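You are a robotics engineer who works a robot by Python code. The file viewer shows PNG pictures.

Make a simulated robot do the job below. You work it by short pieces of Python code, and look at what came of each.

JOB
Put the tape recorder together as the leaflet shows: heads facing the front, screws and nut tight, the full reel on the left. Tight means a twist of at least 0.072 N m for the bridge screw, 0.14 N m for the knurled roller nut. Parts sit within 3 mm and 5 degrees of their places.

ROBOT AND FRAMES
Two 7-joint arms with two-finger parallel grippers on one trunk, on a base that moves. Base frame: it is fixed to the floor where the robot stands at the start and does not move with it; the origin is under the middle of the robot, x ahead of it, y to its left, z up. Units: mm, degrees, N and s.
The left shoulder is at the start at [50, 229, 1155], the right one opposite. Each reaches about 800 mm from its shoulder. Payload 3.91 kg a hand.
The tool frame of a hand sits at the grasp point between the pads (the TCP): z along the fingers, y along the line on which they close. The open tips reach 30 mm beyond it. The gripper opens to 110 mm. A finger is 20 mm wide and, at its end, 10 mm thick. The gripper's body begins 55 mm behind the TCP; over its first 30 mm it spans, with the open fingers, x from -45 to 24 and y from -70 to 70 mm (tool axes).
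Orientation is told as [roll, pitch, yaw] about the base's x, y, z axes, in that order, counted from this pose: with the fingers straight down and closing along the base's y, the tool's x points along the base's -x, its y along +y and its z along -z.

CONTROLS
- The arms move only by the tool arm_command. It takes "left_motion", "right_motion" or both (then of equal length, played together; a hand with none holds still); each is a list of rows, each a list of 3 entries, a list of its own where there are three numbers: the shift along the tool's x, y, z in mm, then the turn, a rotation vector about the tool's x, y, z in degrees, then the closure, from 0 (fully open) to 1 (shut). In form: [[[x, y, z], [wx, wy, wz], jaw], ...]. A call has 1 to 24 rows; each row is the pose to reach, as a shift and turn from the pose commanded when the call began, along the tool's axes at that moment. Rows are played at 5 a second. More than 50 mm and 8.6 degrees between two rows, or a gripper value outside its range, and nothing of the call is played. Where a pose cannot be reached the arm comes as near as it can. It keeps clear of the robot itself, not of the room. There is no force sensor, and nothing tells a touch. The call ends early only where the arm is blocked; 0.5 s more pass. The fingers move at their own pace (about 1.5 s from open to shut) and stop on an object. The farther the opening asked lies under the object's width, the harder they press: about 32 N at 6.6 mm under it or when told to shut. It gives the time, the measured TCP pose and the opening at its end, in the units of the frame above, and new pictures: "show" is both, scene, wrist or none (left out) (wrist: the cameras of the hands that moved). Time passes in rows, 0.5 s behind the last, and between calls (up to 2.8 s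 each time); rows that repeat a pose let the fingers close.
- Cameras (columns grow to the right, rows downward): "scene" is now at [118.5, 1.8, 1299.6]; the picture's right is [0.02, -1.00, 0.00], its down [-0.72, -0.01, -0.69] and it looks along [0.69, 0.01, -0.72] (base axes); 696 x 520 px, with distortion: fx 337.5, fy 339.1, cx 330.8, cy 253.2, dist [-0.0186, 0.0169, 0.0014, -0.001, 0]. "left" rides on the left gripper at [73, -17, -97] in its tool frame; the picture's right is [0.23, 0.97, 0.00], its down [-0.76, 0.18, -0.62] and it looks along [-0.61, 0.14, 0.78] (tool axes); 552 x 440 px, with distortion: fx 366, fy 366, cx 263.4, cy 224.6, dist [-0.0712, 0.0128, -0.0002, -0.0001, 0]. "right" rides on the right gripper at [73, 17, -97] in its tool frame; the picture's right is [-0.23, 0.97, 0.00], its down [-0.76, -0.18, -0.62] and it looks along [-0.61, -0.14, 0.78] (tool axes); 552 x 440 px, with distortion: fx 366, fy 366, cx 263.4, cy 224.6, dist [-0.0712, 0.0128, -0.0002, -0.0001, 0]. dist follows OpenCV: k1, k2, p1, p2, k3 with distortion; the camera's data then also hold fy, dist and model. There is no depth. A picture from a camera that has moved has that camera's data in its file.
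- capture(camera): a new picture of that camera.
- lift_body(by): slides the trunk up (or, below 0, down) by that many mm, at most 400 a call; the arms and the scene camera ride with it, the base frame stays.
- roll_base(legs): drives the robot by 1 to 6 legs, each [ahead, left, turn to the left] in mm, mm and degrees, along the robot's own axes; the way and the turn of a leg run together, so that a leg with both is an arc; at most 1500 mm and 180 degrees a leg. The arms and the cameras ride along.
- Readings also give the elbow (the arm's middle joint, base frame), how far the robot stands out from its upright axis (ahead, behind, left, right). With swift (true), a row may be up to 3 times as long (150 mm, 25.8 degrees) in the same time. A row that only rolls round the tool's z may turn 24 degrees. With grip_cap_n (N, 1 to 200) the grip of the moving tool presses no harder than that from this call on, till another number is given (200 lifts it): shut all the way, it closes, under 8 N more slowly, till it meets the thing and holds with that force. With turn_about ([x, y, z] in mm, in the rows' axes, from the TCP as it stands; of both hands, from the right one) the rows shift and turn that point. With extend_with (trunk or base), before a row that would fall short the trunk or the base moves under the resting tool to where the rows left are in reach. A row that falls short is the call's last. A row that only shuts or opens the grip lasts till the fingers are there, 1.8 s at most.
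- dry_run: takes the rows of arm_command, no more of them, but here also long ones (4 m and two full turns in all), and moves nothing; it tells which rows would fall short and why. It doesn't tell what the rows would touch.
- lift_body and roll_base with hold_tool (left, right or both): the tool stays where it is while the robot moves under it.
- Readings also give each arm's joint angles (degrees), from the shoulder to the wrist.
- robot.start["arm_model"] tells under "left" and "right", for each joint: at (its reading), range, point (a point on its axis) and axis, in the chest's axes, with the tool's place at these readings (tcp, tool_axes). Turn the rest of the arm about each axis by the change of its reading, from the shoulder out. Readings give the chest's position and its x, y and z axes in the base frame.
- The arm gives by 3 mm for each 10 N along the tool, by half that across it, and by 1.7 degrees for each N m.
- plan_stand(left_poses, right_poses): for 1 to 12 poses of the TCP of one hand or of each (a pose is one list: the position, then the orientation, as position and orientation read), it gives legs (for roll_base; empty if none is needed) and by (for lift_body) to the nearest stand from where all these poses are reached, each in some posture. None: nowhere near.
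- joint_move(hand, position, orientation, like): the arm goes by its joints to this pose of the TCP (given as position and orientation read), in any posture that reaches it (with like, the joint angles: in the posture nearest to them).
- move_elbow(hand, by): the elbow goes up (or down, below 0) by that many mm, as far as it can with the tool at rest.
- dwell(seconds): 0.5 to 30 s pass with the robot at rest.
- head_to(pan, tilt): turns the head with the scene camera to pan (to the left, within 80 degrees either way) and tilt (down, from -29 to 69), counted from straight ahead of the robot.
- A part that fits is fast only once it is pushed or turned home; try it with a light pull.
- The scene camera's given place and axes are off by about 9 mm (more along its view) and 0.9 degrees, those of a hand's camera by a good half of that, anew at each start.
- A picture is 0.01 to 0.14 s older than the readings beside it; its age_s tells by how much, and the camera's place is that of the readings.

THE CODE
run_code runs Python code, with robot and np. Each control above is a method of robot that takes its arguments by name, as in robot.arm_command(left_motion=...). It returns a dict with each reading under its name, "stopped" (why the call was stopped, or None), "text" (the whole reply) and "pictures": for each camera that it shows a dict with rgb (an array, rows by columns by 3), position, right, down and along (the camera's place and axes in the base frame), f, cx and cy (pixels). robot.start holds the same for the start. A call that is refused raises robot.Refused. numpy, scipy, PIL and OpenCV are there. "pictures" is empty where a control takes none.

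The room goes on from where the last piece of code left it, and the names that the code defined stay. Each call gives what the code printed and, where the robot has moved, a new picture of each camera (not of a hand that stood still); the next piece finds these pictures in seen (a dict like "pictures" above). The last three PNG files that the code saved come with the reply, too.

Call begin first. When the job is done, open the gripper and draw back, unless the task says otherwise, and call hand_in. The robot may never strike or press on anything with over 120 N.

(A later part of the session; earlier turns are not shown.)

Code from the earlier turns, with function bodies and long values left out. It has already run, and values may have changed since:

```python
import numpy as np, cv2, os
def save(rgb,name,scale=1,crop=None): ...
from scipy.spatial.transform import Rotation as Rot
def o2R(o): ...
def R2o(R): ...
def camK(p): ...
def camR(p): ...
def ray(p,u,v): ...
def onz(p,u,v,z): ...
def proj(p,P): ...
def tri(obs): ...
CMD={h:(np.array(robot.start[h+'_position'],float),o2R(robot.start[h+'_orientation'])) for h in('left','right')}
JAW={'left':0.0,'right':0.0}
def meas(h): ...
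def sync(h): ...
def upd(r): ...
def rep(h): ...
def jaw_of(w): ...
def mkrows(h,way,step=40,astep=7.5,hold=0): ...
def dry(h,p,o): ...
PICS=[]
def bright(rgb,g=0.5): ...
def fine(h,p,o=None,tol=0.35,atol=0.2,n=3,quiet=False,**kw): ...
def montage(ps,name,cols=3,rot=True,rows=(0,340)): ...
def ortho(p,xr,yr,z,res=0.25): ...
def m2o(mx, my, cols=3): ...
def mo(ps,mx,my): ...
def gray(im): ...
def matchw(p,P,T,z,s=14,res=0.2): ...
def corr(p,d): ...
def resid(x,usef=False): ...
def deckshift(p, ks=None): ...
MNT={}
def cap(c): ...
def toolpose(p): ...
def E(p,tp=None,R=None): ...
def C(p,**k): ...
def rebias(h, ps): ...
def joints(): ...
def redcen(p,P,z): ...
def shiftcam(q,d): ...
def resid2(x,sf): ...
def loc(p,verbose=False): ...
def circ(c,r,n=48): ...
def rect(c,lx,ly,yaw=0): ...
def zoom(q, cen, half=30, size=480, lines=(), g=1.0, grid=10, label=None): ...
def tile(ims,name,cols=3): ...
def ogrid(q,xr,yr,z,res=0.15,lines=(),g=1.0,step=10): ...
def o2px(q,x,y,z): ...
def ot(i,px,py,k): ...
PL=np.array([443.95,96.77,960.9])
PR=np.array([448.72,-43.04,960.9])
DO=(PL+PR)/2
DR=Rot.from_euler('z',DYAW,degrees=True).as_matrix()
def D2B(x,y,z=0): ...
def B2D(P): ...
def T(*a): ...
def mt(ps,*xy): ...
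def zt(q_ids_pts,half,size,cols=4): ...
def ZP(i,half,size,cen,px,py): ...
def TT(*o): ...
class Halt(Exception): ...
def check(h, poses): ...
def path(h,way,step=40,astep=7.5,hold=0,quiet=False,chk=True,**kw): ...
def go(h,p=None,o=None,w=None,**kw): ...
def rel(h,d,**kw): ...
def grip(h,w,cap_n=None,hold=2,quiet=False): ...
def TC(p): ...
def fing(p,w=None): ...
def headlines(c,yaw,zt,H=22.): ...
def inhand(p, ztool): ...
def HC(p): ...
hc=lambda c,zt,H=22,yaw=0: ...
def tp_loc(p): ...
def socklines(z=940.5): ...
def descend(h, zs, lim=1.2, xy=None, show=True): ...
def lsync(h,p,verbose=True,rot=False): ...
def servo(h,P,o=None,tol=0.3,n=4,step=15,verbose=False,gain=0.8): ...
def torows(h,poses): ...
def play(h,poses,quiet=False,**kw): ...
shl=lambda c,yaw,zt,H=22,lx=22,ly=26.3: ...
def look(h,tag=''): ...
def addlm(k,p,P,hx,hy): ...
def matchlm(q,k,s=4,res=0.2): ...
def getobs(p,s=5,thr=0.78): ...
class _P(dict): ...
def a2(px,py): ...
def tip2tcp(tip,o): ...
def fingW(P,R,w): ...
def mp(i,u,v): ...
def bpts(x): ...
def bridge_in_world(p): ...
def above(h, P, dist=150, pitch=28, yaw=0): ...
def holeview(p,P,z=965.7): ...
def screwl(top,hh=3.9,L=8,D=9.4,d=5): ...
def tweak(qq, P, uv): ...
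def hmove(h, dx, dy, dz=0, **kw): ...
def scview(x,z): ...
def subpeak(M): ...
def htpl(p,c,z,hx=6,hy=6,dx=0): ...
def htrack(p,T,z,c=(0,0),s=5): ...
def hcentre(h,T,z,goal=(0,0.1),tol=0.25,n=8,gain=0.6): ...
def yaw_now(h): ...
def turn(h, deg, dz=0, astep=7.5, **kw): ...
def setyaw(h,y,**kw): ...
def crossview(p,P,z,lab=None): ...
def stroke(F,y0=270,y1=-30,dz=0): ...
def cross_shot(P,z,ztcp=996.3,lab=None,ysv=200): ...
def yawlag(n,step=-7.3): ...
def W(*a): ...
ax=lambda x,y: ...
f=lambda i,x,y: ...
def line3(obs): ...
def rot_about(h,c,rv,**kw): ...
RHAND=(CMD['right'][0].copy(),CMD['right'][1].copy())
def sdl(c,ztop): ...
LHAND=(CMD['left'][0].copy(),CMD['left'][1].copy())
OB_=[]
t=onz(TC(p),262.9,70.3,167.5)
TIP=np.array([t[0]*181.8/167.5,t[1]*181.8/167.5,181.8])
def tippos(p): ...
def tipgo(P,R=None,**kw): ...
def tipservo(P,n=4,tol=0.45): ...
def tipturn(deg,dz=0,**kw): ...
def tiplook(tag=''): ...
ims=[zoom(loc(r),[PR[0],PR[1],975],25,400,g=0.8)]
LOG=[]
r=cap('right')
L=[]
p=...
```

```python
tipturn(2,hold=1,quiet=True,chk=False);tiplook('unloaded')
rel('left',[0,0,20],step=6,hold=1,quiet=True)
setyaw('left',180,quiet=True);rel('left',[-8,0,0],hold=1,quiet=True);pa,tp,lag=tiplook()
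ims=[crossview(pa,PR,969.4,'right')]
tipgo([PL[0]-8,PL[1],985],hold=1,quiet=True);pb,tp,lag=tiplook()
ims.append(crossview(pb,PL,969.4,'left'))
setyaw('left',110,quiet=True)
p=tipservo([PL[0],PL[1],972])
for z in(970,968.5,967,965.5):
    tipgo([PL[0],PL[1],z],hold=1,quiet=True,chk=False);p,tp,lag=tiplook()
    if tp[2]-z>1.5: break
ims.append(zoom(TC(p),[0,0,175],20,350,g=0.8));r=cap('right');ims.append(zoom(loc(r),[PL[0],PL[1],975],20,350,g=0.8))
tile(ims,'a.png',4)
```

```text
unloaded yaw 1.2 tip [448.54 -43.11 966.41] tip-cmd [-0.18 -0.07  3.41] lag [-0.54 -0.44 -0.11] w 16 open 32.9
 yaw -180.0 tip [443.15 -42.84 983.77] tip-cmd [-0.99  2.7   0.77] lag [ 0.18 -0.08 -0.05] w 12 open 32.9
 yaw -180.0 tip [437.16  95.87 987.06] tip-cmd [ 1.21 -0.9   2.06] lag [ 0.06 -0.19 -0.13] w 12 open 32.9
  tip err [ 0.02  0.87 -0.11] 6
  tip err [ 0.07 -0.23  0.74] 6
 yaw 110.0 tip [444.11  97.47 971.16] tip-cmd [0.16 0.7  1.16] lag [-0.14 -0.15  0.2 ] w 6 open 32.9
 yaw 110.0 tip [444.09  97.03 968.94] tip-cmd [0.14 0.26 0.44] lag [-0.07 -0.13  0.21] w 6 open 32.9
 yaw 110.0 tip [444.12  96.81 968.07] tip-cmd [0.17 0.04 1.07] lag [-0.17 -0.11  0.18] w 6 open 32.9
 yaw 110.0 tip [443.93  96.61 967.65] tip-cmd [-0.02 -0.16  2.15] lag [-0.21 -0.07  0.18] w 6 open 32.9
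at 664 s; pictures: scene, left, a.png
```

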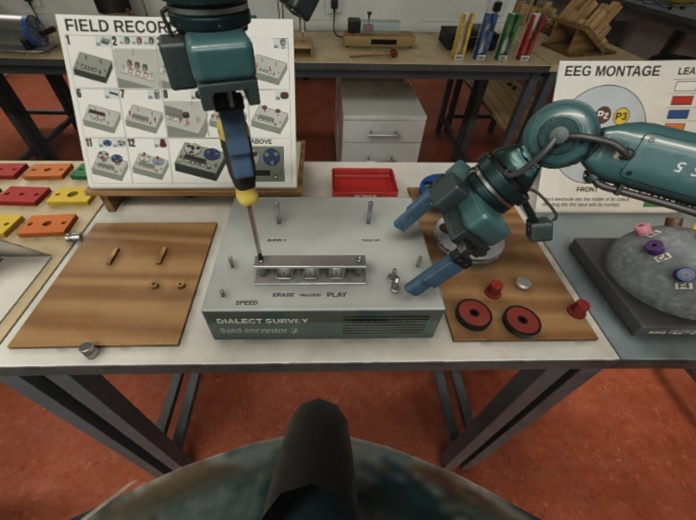

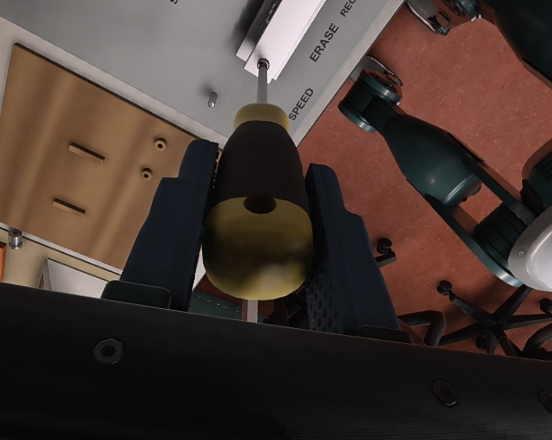

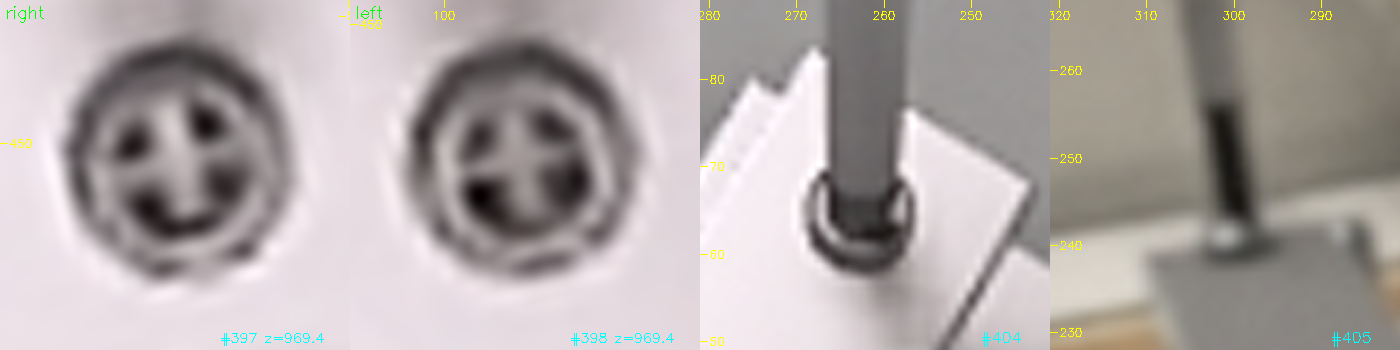

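```python
for i in range(4):
    tipturn(-6.2,hold=1,quiet=True,chk=False);p,tp,lag=tiplook()
    if tp[2]<966.9: break
rel('left',[0,0,-2.5],hold=1,quiet=True,chk=False);p,tp,lag=tiplook()
L=[]
if tp[2]<967.0:
  for i in range(14):
    tipturn(-5.1,hold=1,quiet=True,chk=False);p,tp,lag=tiplook();L.append(lag[2])
    if (len(L)>3 and np.mean(L[-3:])>0.46) or lag[2]>0.62 or tp[2]>967.4: break
```

```text
yaw 103.8 tip [443.93  96.63 967.42] tip-cmd [-0.02 -0.14  1.92] lag [-0.24 -0.12  0.18] w 6 open 32.9
 yaw 97.6 tip [443.8   96.63 967.2 ] tip-cmd [-0.15 -0.14  1.7 ] lag [-0.17 -0.19  0.15] w 7 open 32.9
 yaw 91.4 tip [443.74  96.66 966.33] tip-cmd [-0.21 -0.11  0.83] lag [-0.21 -0.2   0.04] w 5 open 32.9
 yaw 91.4 tip [443.75  96.65 966.32] tip-cmd [-0.2  -0.12  3.32] lag [-0.19 -0.31  0.06] w 5 open 32.9
 yaw 86.3 tip [443.83  96.59 966.42] tip-cmd [-0.12 -0.18  3.42] lag [-0.2  -0.2   0.11] w 5 open 32.9
 yaw 81.2 tip [443.73  96.72 966.27] tip-cmd [-0.22 -0.05  3.27] lag [-0.29 -0.16  0.4 ] w 7 open 32.9
 yaw 76.1 tip [443.68  96.69 966.35] tip-cmd [-0.27 -0.08  3.35] lag [-0.28 -0.22  0.68] w 7 open 32.9
at 668 s; pictures: scene, left
```

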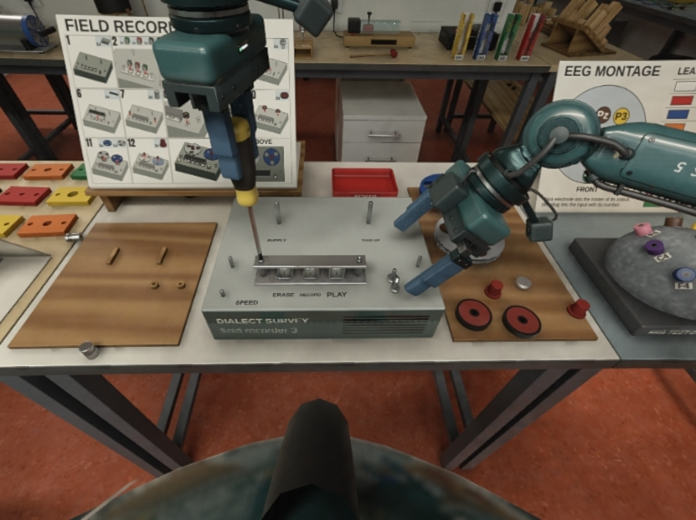

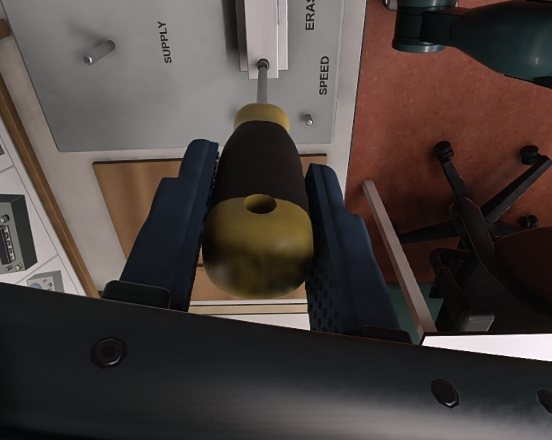

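```python
L=[]
for i in range(8):
    tipturn(-3.7,hold=1,quiet=True,chk=False);p,tp,lag=tiplook();L.append(lag[2])
    if (len(L)>=4 and np.mean(L[-4:])>0.55) or lag[2]>0.8 or tp[2]>967.4: break
print('mean',np.mean(L))
tipturn(2,hold=1,quiet=True,chk=False)
rel('left',[0,0,20],step=6,hold=1,quiet=True)
L=[]
for i in range(5):
    tipturn(-3.7,hold=1,quiet=True,chk=False);p,tp,lag=tiplook('free');L.append(lag[2])
print('free mean',np.mean(L))
setyaw('left',180,quiet=True);rel('left',[-8,0,0],hold=1,quiet=True);pa,tp,lag=tiplook()
tile([ims[1],crossview(pa,PL,969.4,'left after')],'a.png')
```

```text
yaw 72.4 tip [443.57  96.74 966.31] tip-cmd [-0.38 -0.03  3.31] lag [-0.33 -0.26  0.65] w 7 open 32.9
 yaw 68.7 tip [443.61  96.76 966.39] tip-cmd [-0.34 -0.01  3.39] lag [-0.23 -0.36  0.57] w 6 open 32.9
 yaw 65.0 tip [443.61  96.83 966.27] tip-cmd [-0.34  0.06  3.27] lag [-0.23 -0.44  0.91] w 6 open 32.9
mean 0.7091591767458182
free yaw 63.3 tip [444.55  97.06 982.77] tip-cmd [ 0.6   0.29 -0.23] lag [-0.2  -0.41  0.17] w 6 open 32.9
free yaw 59.6 tip [443.65  97.32 983.55] tip-cmd [-0.3   0.55  0.55] lag [-0.28 -0.39  0.27] w 6 open 32.9
free yaw 55.9 tip [443.79  96.43 982.99] tip-cmd [-0.16 -0.34 -0.01] lag [-0.22 -0.33  0.04] w 6 open 32.9
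free yaw 52.2 tip [443.98  96.34 982.95] tip-cmd [ 0.03 -0.43 -0.05] lag [-0.32 -0.35  0.24] w 6 open 32.9
free yaw 48.5 tip [443.87  97.31 983.57] tip-cmd [-0.08  0.54  0.57] lag [ 0.16 -0.41 -0.18] w 6 open 32.9
free mean 0.10993718614462993
 yaw -180.0 tip [439.34  96.61 983.15] tip-cmd [-0.38  0.68  0.15] lag [ 0.06 -0.17  0.08] w 12 open 32.9
at 678 s; pictures: scene, left, a.png
```

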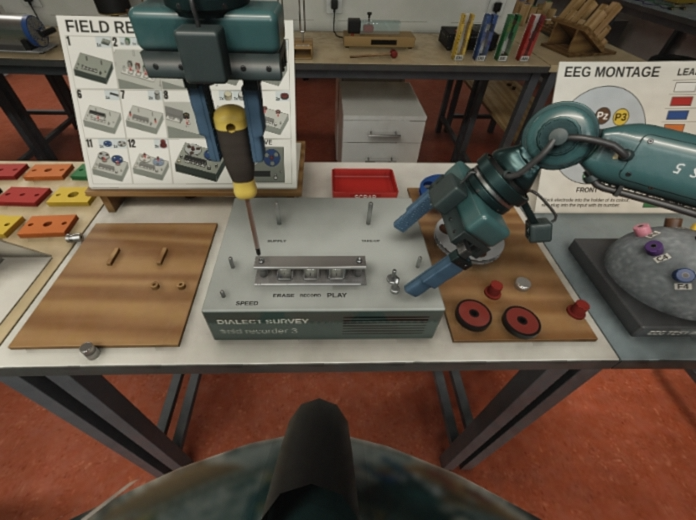

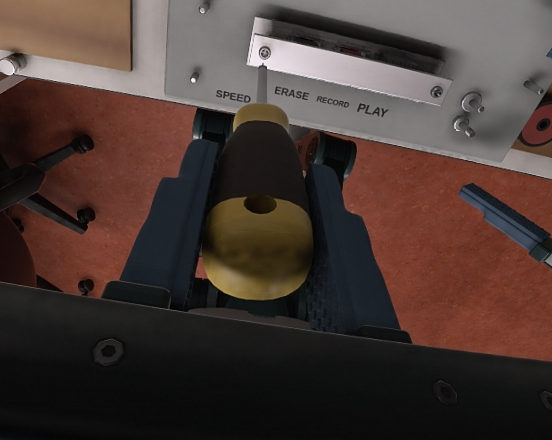

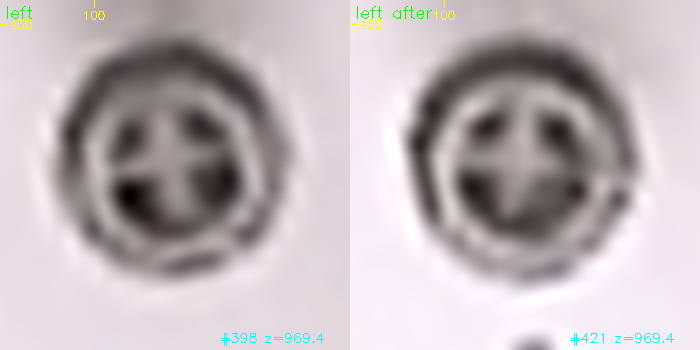

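```python
go('left',[440,40,1179],quiet=True);setyaw('left',270,quiet=True)
go('left',LHAND[0],LHAND[1],hold=1,quiet=True);p,a=look('left')
Pr,Rr=RHAND
path('right',[([440,-150,1080],[0,-60,90],50),(Pr+[0,-75,4],Rr,None)],hold=2,quiet=True)
pr=cap('right');rebias('right',[pr])
go('right',Pr+[0,-30,1.7],Rr,hold=1,step=15);pr2=cap('right')
tile([ogrid(HC(x),(-80,90),(-35,35),-18-d,0.25,step=10) for x,d in((pr,75),(pr2,30))],'a.png')
Rh=np.array([[1,0,0],[0,0,-1],[0,1,0.]]).T
print(check('right',mkrows('right',[(Pr,Rr,None),(np.array([500,20,1060.]),Rh,None)])))
```

```text
cmd [ 430.8    3.3 1179. ] at [ 429.32    4.15 1179.05] deck [-17.78 -22.13] err [-1.48  0.85  0.05] ori [  0.06   0.02 -89.89] w 7 open 32.9
rebias [0.59 1.55 0.17] [-0.14  0.07 -0.  ]
right pos [ 430.7  -47.1 1122.4] ori [  0.5 -86.9  89.5] open 50.3 err [ 0.7   0.87 -0.38] t 684.1 stopped None
(True, 'every row is in reach')
at 684 s; pictures: scene, right, left, a.png
```

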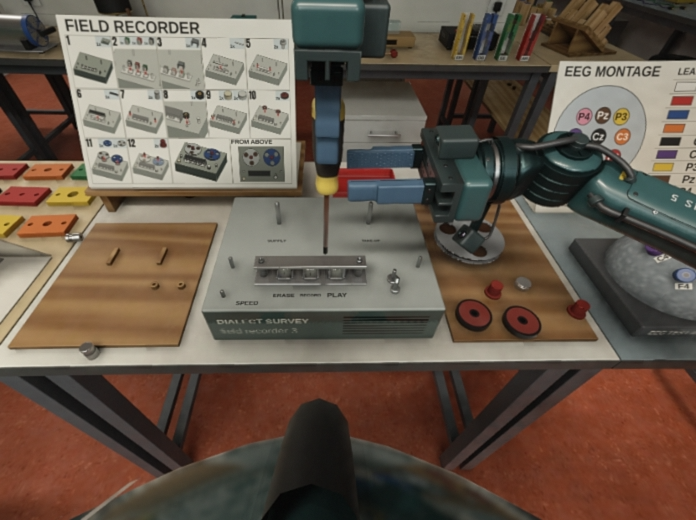

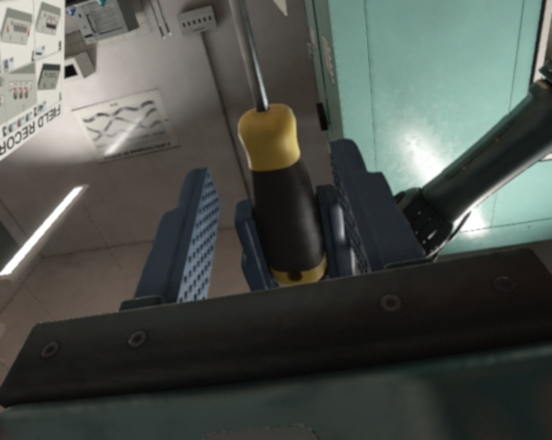

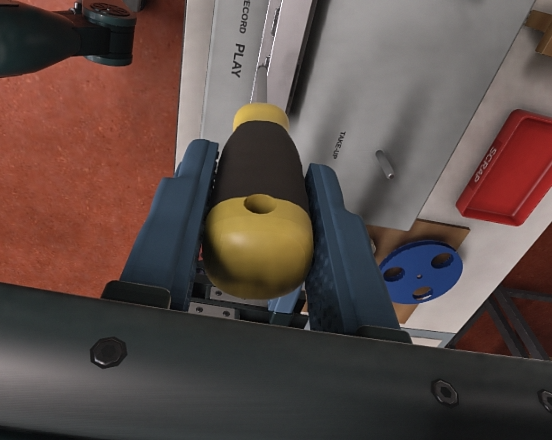

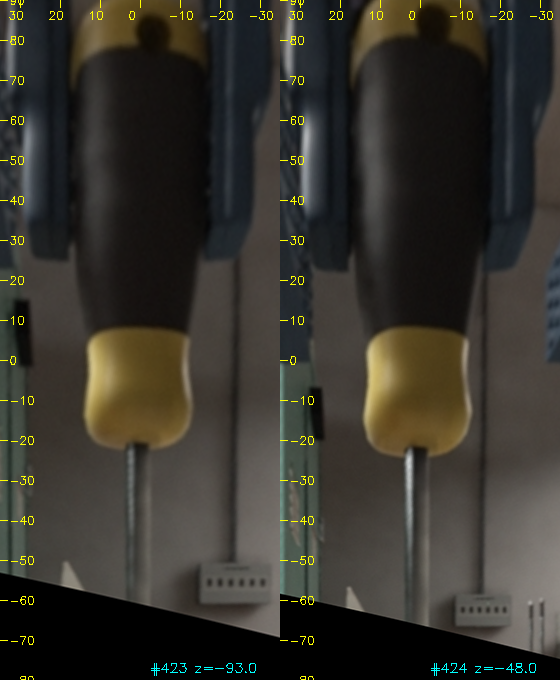

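```python
go('right',Pr+[0,0,-1.5],Rr,hold=1,step=12,quiet=True)
grip('right',0,200,hold=3)
grip('left',52,hold=2)
rel('left',[0,0,65],step=20,quiet=True)
go('left',[430,170,1230],quiet=True);setyaw('left',0,quiet=True)
pr=cap('right')
Rh2=Rot.from_euler('z',3.3,degrees=True).as_matrix()@Rh
go('right',[530,30,1060],Rh,hold=2)
go('left',[440,70,1160],[0,-21,0],hold=2);pa=cap('left')
go('left',[470,90,1150],[0,10,-20],hold=2);pb=cap('left');rebias('left',[pa,pb])
tile([ogrid(C(x),(430,670),(10,90),1060,0.25,step=10,g=0.8) for x in(pa,pb)]+[ogrid(HC(pr),(-80,90),(-35,35),-18,0.25,step=10)],'a.png')
```

```text
right pos [ 430.   -18.6 1119.2] ori [ -5.5 -86.9  95.5] open 26.7 err [ 0.   -0.63 -0.38] t 686.5 stopped None
left pos [ 428.8    4.2 1178. ] ori [  0.3   0.1 -90. ] open 52.0 err [-2.   0.9 -1. ] t 687.7 stopped None
right pos [ 530.4   30.3 1060.1] ori [-90.1   0.1 179.8] open 26.7 err [0.4 0.3 0.1] t 697.0 stopped None
left pos [ 439.    69.6 1158.6] ori [ -0.2 -21.1   0.3] open 52.0 err [-1.  -0.4 -1.4] t 698.4 stopped None
left pos [ 467.7   89.8 1150.3] ori [ -0.4   9.7 -20.3] open 52.0 err [-2.3 -0.2  0.3] t 699.8 stopped None
rebias [-1.65 -0.61 -0.65] [-0.35 -0.1   0.07]
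at 700 s; pictures: scene, right, left, a.png
```

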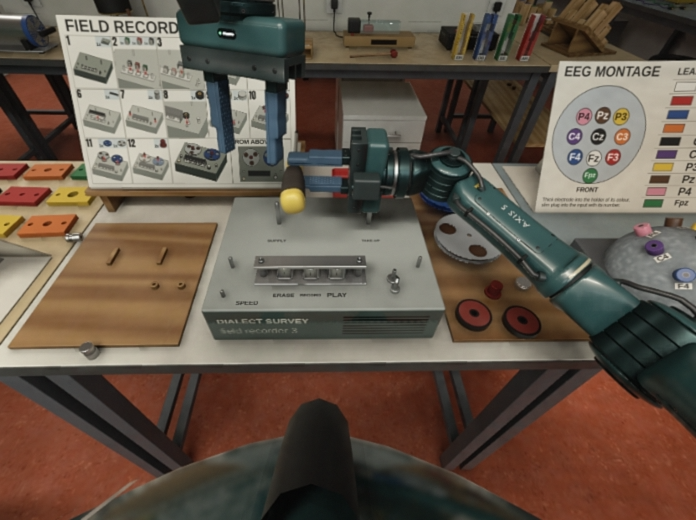

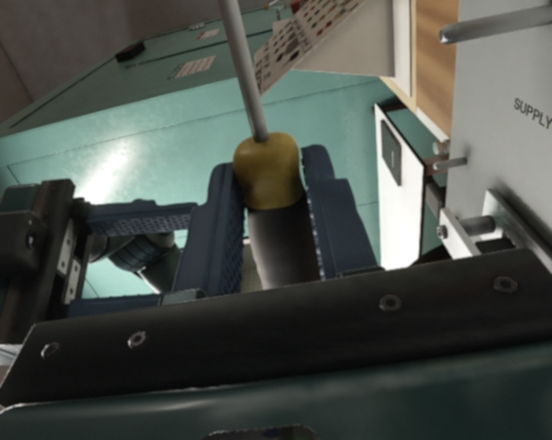

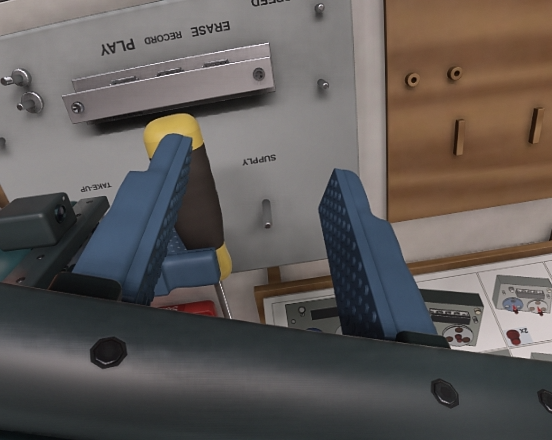

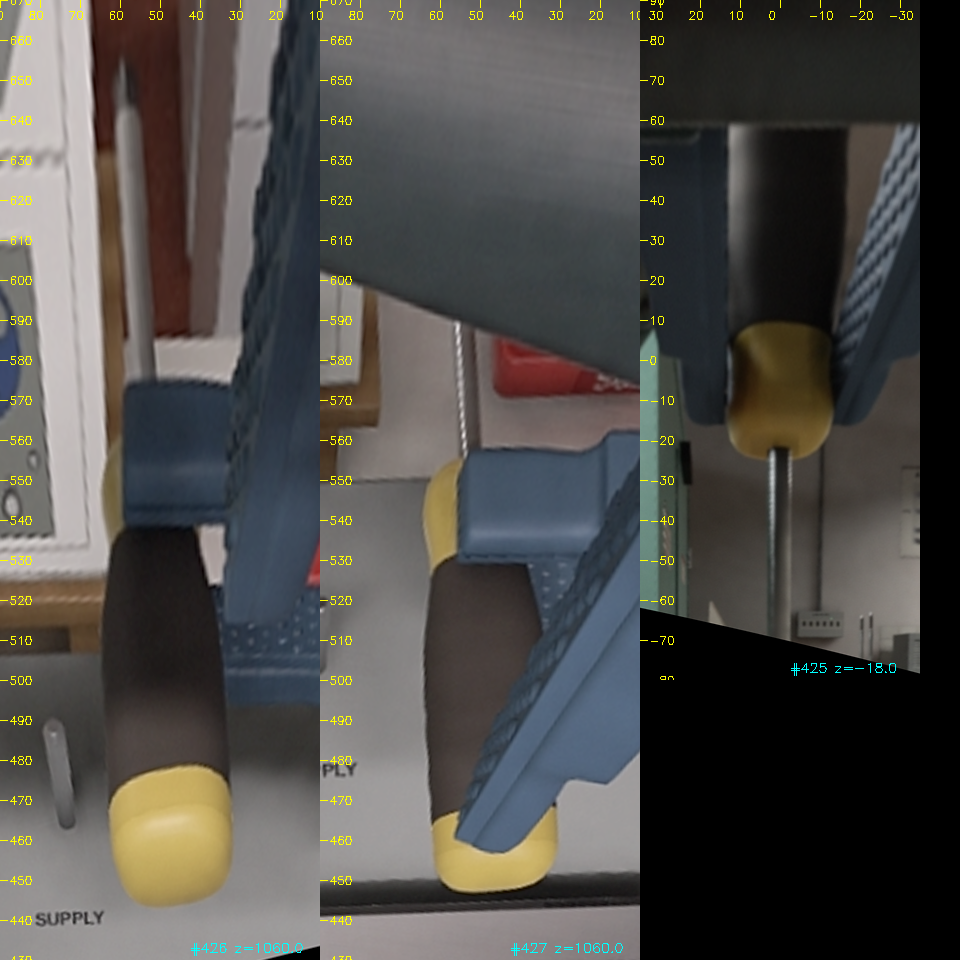

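```python
oS=[0,-21,3.45];G=np.array([470,47.6,1060.]);tS=G-17*o2R(oS)[:,2]
go('left',tS+[0,0,60],oS,w=50,hold=1,quiet=True);pa=cap('left');rebias('left',[pa])
go('left',tS,hold=2,step=15);pb=cap('left')
grip('left',0,200,hold=3)
LH2=(CMD['left'][0].copy(),CMD['left'][1].copy());RH2=(CMD['right'][0].copy(),CMD['right'][1].copy())
pc=cap('left')
grip('right',50,hold=2)
hmove('right',0,0,60,step=20,hold=1);pd=cap('left');pr=cap('right')
tile([zoom(TC(x),(250,210),130,520,grid=50,g=0.8) for x in(pb,pc,pd)],'a.png')
```

```text
rebias [1.12 1.9  1.02] [ 0.38 -0.01  0.09]
left pos [ 464.4   46.9 1075.2] ori [  0.4 -21.    3.2] open 49.5 err [ 0.48 -0.33 -0.67] t 703.2 stopped None
left pos [ 464.5   46.8 1075.2] ori [  0.4 -21.    3.1] open 28.5 err [ 0.58 -0.43 -0.67] t 704.6 stopped None
right pos [ 530.5   30.1 1060.6] ori [-90.1   0.  179.8] open 49.7 err [0.5 0.1 0.6] t 705.8 stopped None
right pos [ 532.5  -31.1 1059.8] ori [-90.1   0.  179.8] open 49.7 err [ 2.5 -1.1 -0.2] t 706.9 stopped None
at 707 s; pictures: scene, right, left, a.png
```

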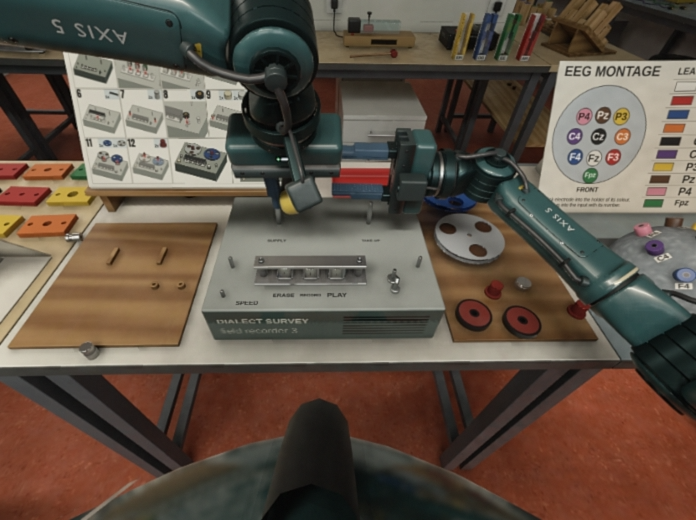

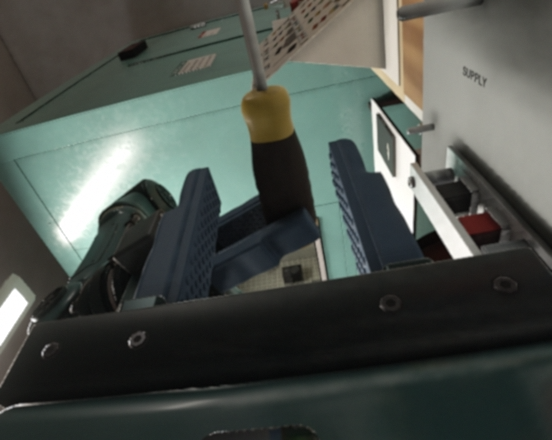

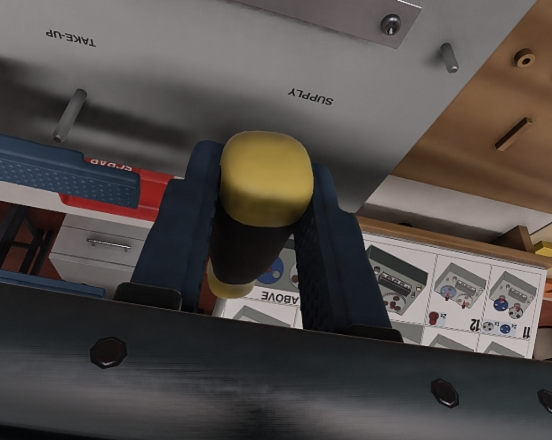

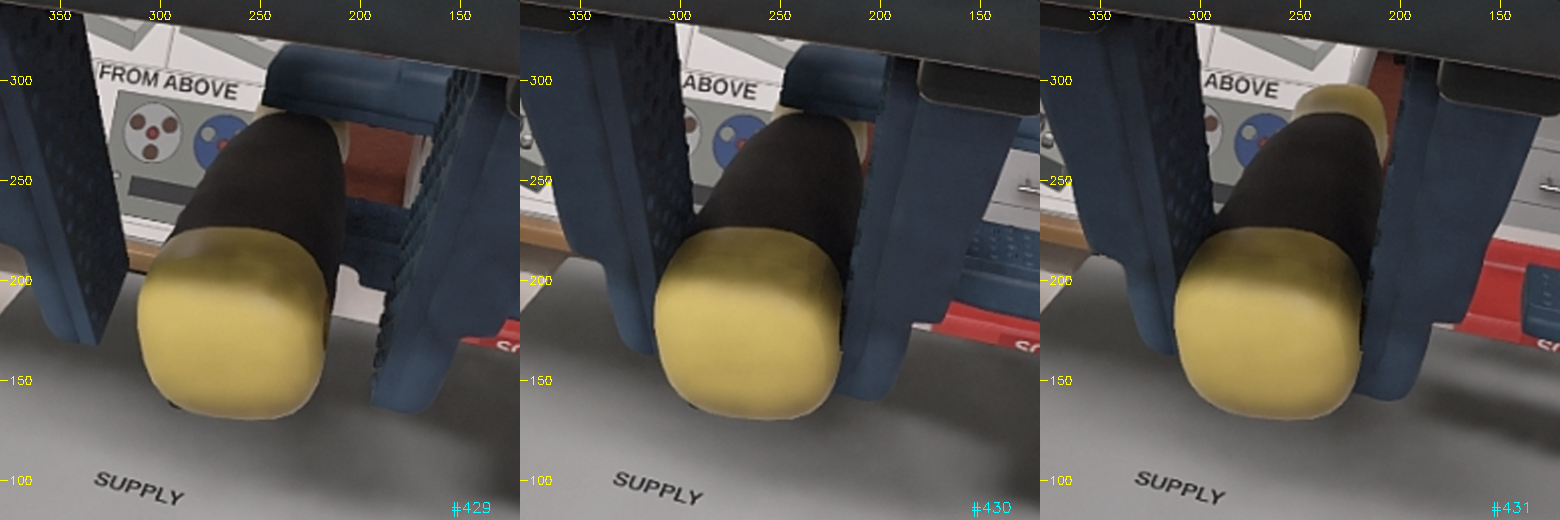

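```python
aL,RL=tp_loc(pd);print(aL,R2o(RL),pd['nw'])
TIP2=RL.T@(np.array([655,58.8,1060.2])-aL);AX2=RL.T@np.array([np.cos(np.radians(3.45)),np.sin(np.radians(3.45)),0]);print(TIP2,AX2)
lsync('left',pd,rot=True)
go('right',[480,-200,1100],quiet=True)
go('right',[430,-300,1100],[0,0,180],quiet=True)
def stick(tip,ang,slope=6.5):
    # hand pose for a tip position, a heading of the shaft, and its downward slope
    R=o2R([0,-21+slope,ang]);d=R@AX2;R=Rot.from_euler('z',ang-np.degrees(np.arctan2(d[1],d[0])),degrees=True).as_matrix()@R
    return np.array(tip,float)-R@TIP2,R
def u(ang): return np.array([np.cos(np.radians(ang)),np.sin(np.radians(ang)),0])
def nrm(ang): return np.array([-np.sin(np.radians(ang)),np.cos(np.radians(ang)),0])
ROL=np.array([756.,324.,0]);RR=15.5
a0=22;tip0=ROL-(RR+3+8)*nrm(a0)+32*u(a0)+[0,0,857.5]
print(tip0,stick(tip0,a0)[0],stick(tip0-110*u(a0),a0)[0])
def SW(*a): return [(*stick(t,an),None) for t,an in a]
way=SW((tip0-125*u(a0)+[0,0,150],a0),(tip0-125*u(a0)+[0,0,10],a0),(tip0,a0),([725,450,857.5],45))
print(check('left',mkrows('left',way)))
```

```text
[ 464.63   48.   1075.  ] [  0.38 -20.87   3.3 ] 6
[-172.9    -0.73   81.74] [-0.93  0.    0.36]
loc tool [ 464.63   48.   1075.  ] [  0.38 -20.87   3.3 ] words 6 err [ 0.71  0.77 -0.88] [-0.03  0.17 -0.1 ]
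[795.6  311.42 857.5 ] [621.13 241.76 893.34] [519.14 200.55 893.34]
(True, 'every row is in reach')
at 711 s; pictures: scene, right
```

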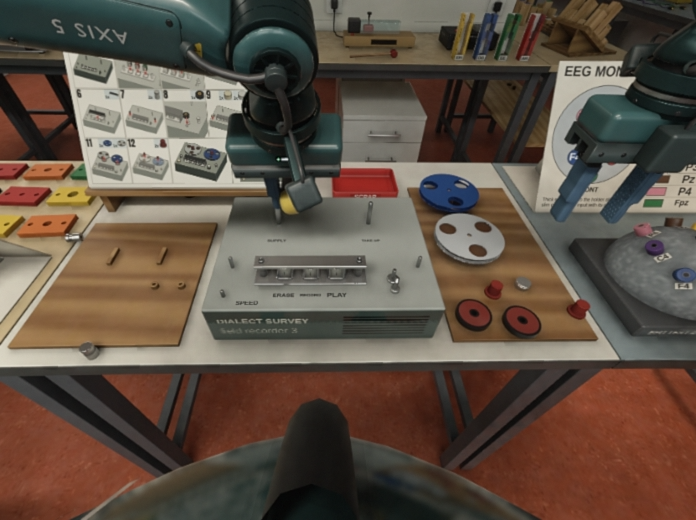

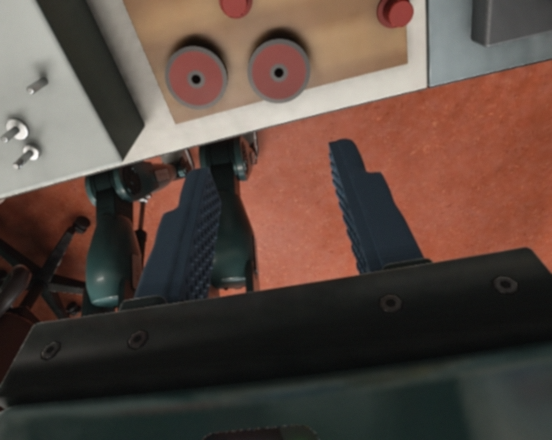

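```python
def dortho(q,xr,yr,z,res=0.5,lines=(),step=20,g=1.0):
    # ortho view in the deck frame (z above the deck top)
    qq=dict(q);qq['position']=B2D(q['position']);qq['right'],qq['down'],qq['along']=(DR.T@camR(q)).T
    return ogrid(qq,xr,yr,z,res,lines,g,step)
tile([dortho(loc(PICS[i]),(-80,220),(-190,190),0,0.45) for i in (368,44,10,23)],'a.png',2)
```

```text
at 711 s; pictures: a.png
```

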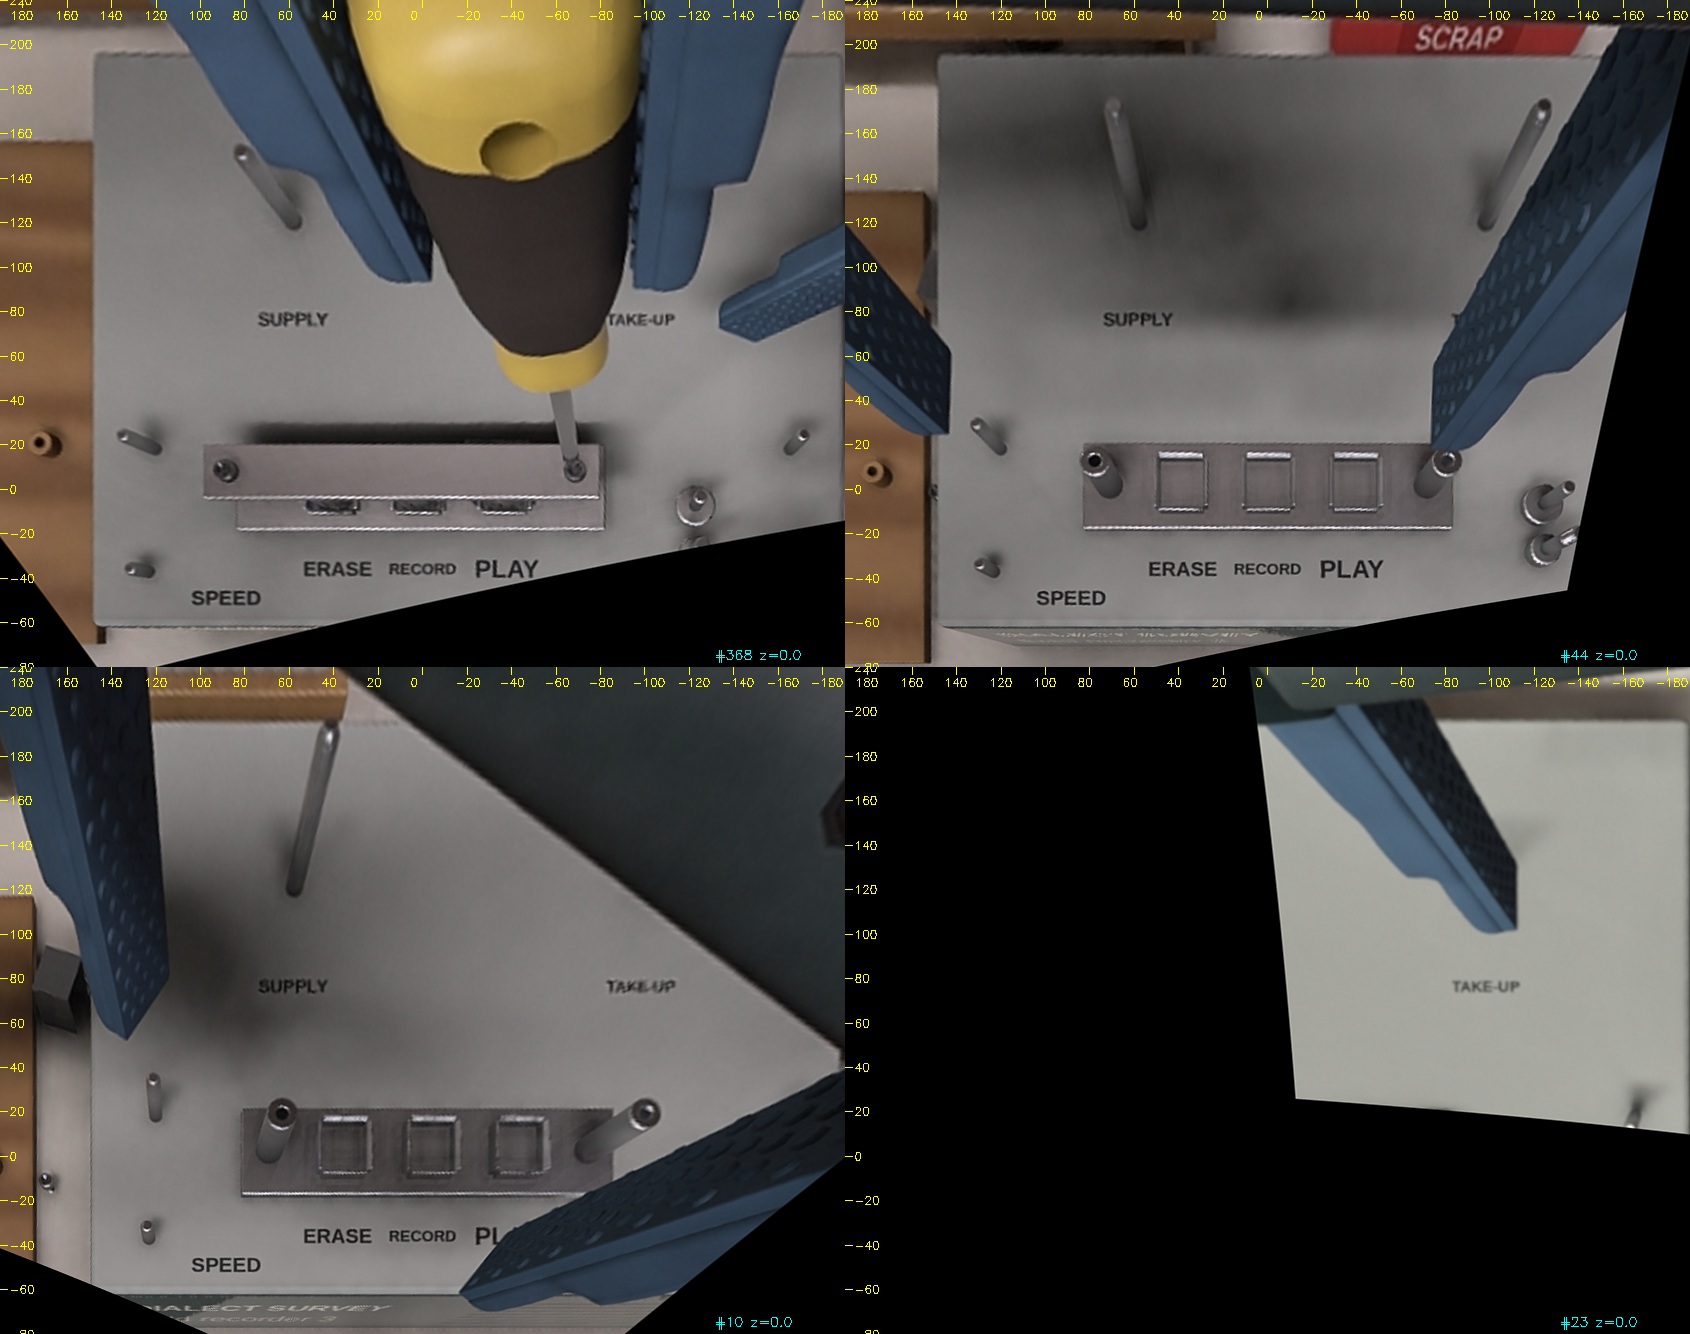

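```python
def Rz(a): return Rot.from_euler('z',a,degrees=True).as_matrix()
ENV={}
def box(n,o,R,lo,hi): ENV[n]=(np.array(o,float),R,np.array(lo,float),np.array(hi,float))
box('table',[0,0,0],np.eye(3),[343,-900,800],[895,900,850.5])
box('deck',DO,DR,[-62,-189,-83],[196,148,0])
for n,(x,y,h,r) in dict(spL=(120,58,50,4),spR=(120,-98.5,50,4),pinL=(18,120,22,3),pinR=(18,-165,22,3),speed=(-37,123,14,3),capstan=(-8,-124,28,4),stud=(-28,-124,30,4)).items(): box(n,DO,DR,[x-r,y-r,0],[x+r,y+r,h])
box('bridge',DO,DR,[-12,-81,0],[15,81,37])
RS=Rz(1.7);so=[678.5,504.8,0]
box('shelf',so,RS,[0,-445,898.5],[212,0,909]);box('footL',so,RS,[5,-36,850],[205,-20,899]);box('footR',so,RS,[5,-425,850],[205,-409,899])
box('leaflet',[683,491.5,915.5],RS@Rot.from_euler('y',29.4,degrees=True).as_matrix(),[0,-423,-5],[6,0,302])
box('matL',[647.8,234,0],Rz(1.75),[-285,0,850],[0,245,857.6])
box('railR',[545.2,311.3,0],Rz(1.9),[-20,-3.5,850],[20,3.5,864.6]);box('railL',[542.1,402,0],Rz(1.9),[-20,-3.5,850],[20,3.5,864.6])
box('hold1',[475,297.8,0],np.eye(3),[-7,-7,850],[7,7,866]);box('hold2',[476,253,0],np.eye(3),[-7,-7,850],[7,7,866])
box('guide1',[353.7,347.6,0],np.eye(3),[-8,-8,850],[8,8,876])
def bpts_(lo,hi,s=6):
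    g=[np.linspace(a,b,max(2,int(np.ceil((b-a)/s))+1)) for a,b in zip(lo,hi)];P=np.stack(np.meshgrid(*g,indexing='ij'),-1).reshape(-1,3)
    m=((np.isclose(P,lo))|(np.isclose(P,hi))).any(1);return P[m]
def cylpts(a,d,s0,s1,r,s=6):
    d=np.array(d,float);e1=np.cross(d,[0,1,0]);e1/=np.linalg.norm(e1);e2=np.cross(d,e1);t=np.linspace(0,2*np.pi,max(8,int(2*np.pi*r/s)),endpoint=False)
    return np.concatenate([np.array(a)+k*d+r*(np.outer(np.cos(t),e1)+np.outer(np.sin(t),e2)) for k in np.linspace(s0,s1,int(abs(s1-s0)/s)+2)])
def handpts(h,w):
    sg=-1 if h=='left' else 1
    f=np.r_[bpts_([-10,w/2,3],[10,w/2+10.5,30],4),bpts_([-10,w/2,-25],[10,w/2+17,3],5),bpts_([-12,w/2,-55],[12,w/2+22,-25],6)]
    cam=np.array([73,17*sg,-97.])+bpts_([-18,-18,-32],[18,18,8])@MNT[h][1].T
    return {'finger':np.r_[f,f*[1,-1,1]],'body':bpts_([-45,-70,-115],[24,70,-55],8),'cam':cam,'wrist':cylpts([0,0,0],[0,0,1],-235,-115,50,12)}
def sdist(P,b):
    o,R,lo,hi=b;Qb=(P-o)@R;d=np.maximum(lo-Qb,Qb-hi);return np.linalg.norm(np.maximum(d,0),axis=1)+np.minimum(d.max(1),0)
def clearance(h,poses,w,extra=None,lim=10,skip=()):
    parts=handpts(h,w);parts.update(extra or {});res={}
    for i,ps in enumerate(poses):
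        for pn,pts in parts.items():
            Pw=ps[0]+pts@ps[1].T
            for en,b in ENV.items():
                if en in skip: continue
                d=sdist(Pw,b).min()
                if d<lim and d<res.get((pn,en),(1e9,))[0]: res[(pn,en)]=(round(float(d),1),i)
    print('clearance (mm, step of %d):'%len(poses),sorted(res.items(),key=lambda kv:kv[1]));return res
SDP={'shaft':cylpts(TIP2,-AX2,2,100,3,4),'handle':np.r_[cylpts(TIP2,-AX2,100,135,13.5),cylpts(TIP2,-AX2,135,207,16.5)]}
def spath(pts,step=8):
    out=[]
    for (t0,a0),(t1,a1) in zip(pts[:-1],pts[1:]):
        t0=np.array(t0,float);t1=np.array(t1,float);n=max(1,int(np.ceil(max(np.linalg.norm(t1-t0),abs(a1-a0)*3.2)/step)))
        out+=[(*stick(t0+(t1-t0)*i/n,a0+(a1-a0)*i/n),JAW['left']) for i in range(1,n+1)]
    return out
ins=[([668,272,960],2),([668,272,866],2),([730,280,862],6),([775,292,857.5],14),(tip0,22)]
clearance('left',spath(ins),29,SDP)
def push(c,a,over=32): return (np.array([c[0],c[1],857.5])-(RR+3)*nrm(a)+over*u(a),a)
cs=[ROL[:2]];angs=[22,26,30,35,40,45,50]
for a in angs: cs.append(cs[-1]+18*nrm(a)[:2])
print(np.array(cs))
sw1=[(tip0,22)]+[push(c,a) for c,a in zip(cs,angs+[50])]
clearance('left',spath(sw1),29,SDP)
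```

```text
clearance (mm, step of 30): [(('handle', 'matL'), (-1.5, 25)), (('shaft', 'table'), (4.2, 25)), (('finger', 'matL'), (4.2, 29)), (('finger', 'hold1'), (4.3, 11)), (('finger', 'hold2'), (4.3, 11)), (('handle', 'table'), (4.7, 29)), (('handle', 'hold2'), (5.2, 11)), (('body', 'deck'), (7.6, 29)), (('shaft', 'matL'), (7.8, 11))]
[[756.   324.  ]
 [749.26 340.69]
 [741.37 356.87]
 [732.37 372.46]
 [722.04 387.2 ]
 [710.47 400.99]
 [697.74 413.72]
 [683.96 425.29]]
clearance (mm, step of 23): [(('handle', 'matL'), (-1.5, 22)), (('shaft', 'table'), (4.2, 0)), (('finger', 'matL'), (4.2, 22)), (('handle', 'table'), (4.7, 22)), (('body', 'deck'), (7.6, 5))]
at 711 s; pictures: none, as the robot has not moved
```

```python
stick.__defaults__=(9.5,)
ZT=854.5
tip0=ROL-(RR+3+8)*nrm(a0)+28*u(a0)+[0,0,ZT]
def push(c,a,over=28): return (np.array([c[0],c[1],ZT])-(RR+3)*nrm(a)+over*u(a),a)
ins=[([668,272,960],2),([668,272,864],2),([730,280,859],6),([775,292,ZT],14),(tip0,22)]
clearance('left',spath(ins),29,SDP)
sw1=[(tip0,22)]+[push(c,a) for c,a in zip(cs,angs+[50])]
clearance('left',spath(sw1),29,SDP)
P,R=stick([640,272,1040],2);go('left',P,R,quiet=True)
P,R=stick(*ins[0]);go('left',P,R,hold=1,quiet=True);pa=cap('left')
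P,R=stick([668,272,880],2);go('left',P,R,hold=1,step=20);pb=cap('left');rebias('left',[pa,pb])
save(bright(np.rot90(pb['rgb'],2),0.6),'a.png',2.5,(0,70,552,440))
```

```text
clearance (mm, step of 30): [(('shaft', 'table'), (1.4, 29)), (('handle', 'matL'), (2.6, 25)), (('shaft', 'matL'), (7.0, 11)), (('handle', 'table'), (7.0, 29))]
clearance (mm, step of 23): [(('shaft', 'table'), (1.4, 22)), (('handle', 'matL'), (1.8, 22)), (('handle', 'table'), (7.0, 22))]
left pos [482.6 265.4 924.4] ori [ -0.1 -11.7   2.3] open 28.5 err [ 0.24 -0.89 -1.22] t 715.3 stopped None
rebias [ 0.22 -1.44 -0.27] [-0.16 -0.26  0.25]
at 715 s; pictures: scene, left, a.png
```

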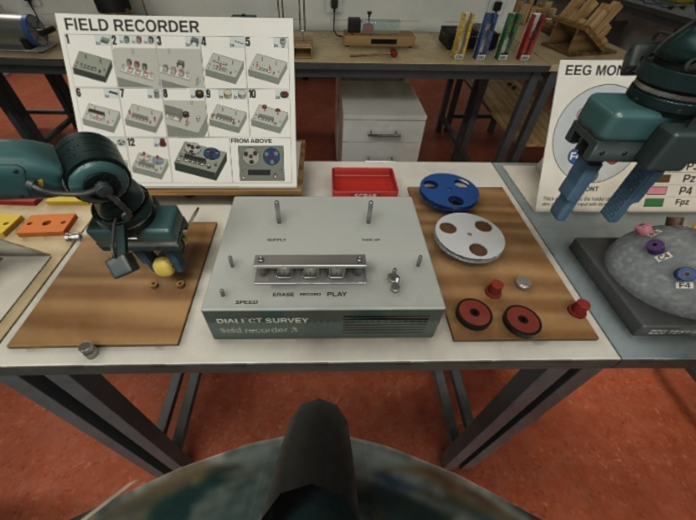

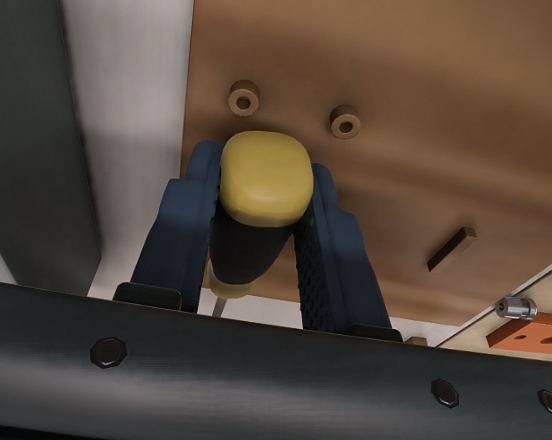

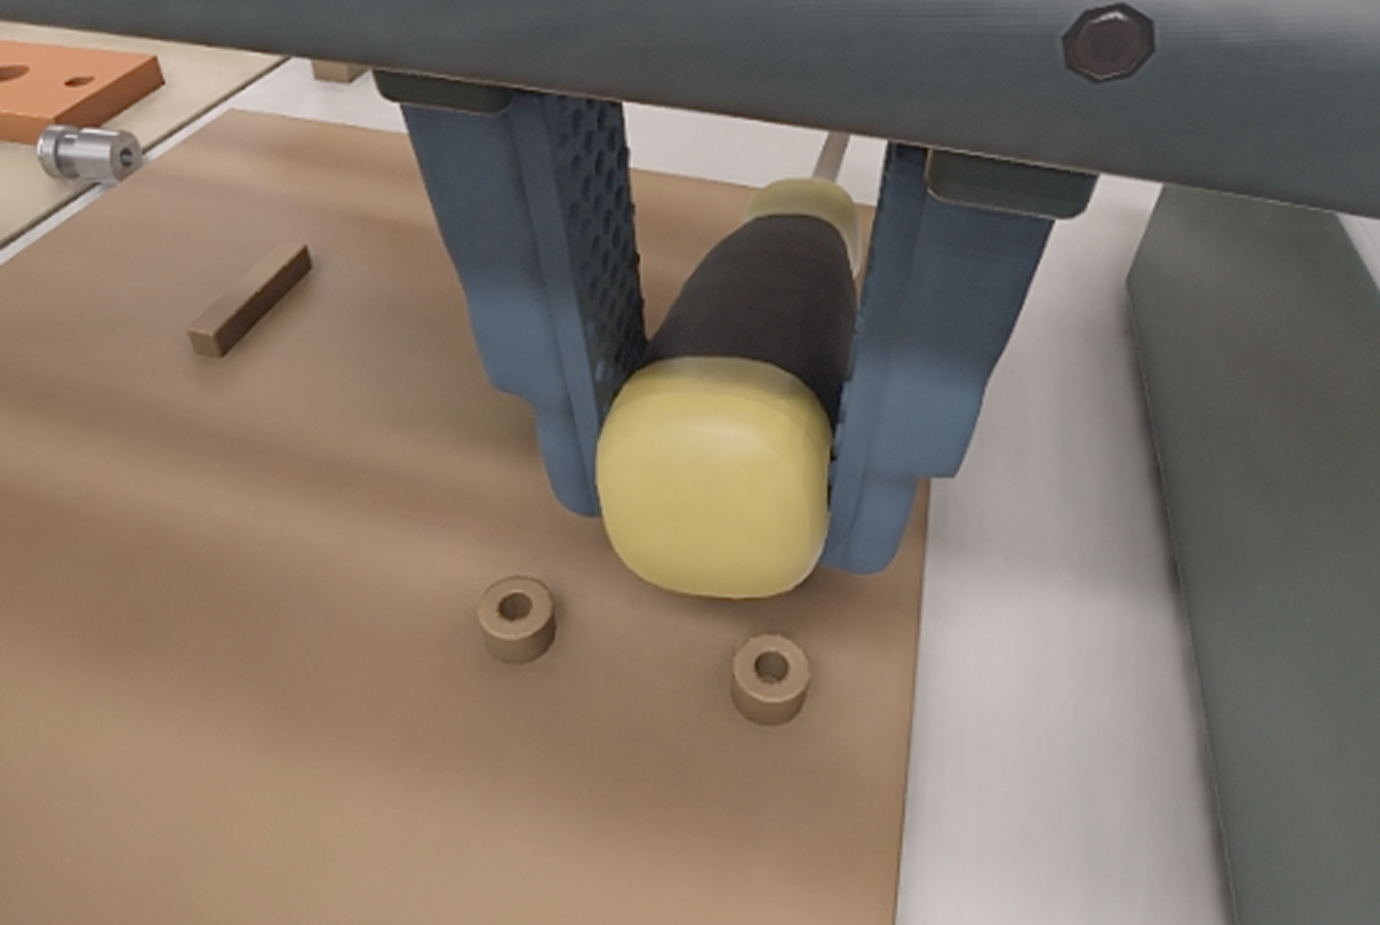

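```python
def ring(s,r):
    e1=np.cross(AX2,[0,1,0]);e1/=np.linalg.norm(e1);t=np.linspace(0,2*np.pi,41);return TIP2-AX2*s+r*(np.outer(np.cos(t),e1)+np.outer(np.sin(t),[0,1,0]))
tile([zoom(TC(x),(230,290),45,600,g=0.7,lines=[np.array([TIP2,TIP2-AX2*100]),ring(106,13.3),ring(30,3)]) for x in(pd,pb)],'a.png')
```

```text
at 715 s; pictures: a.png
```

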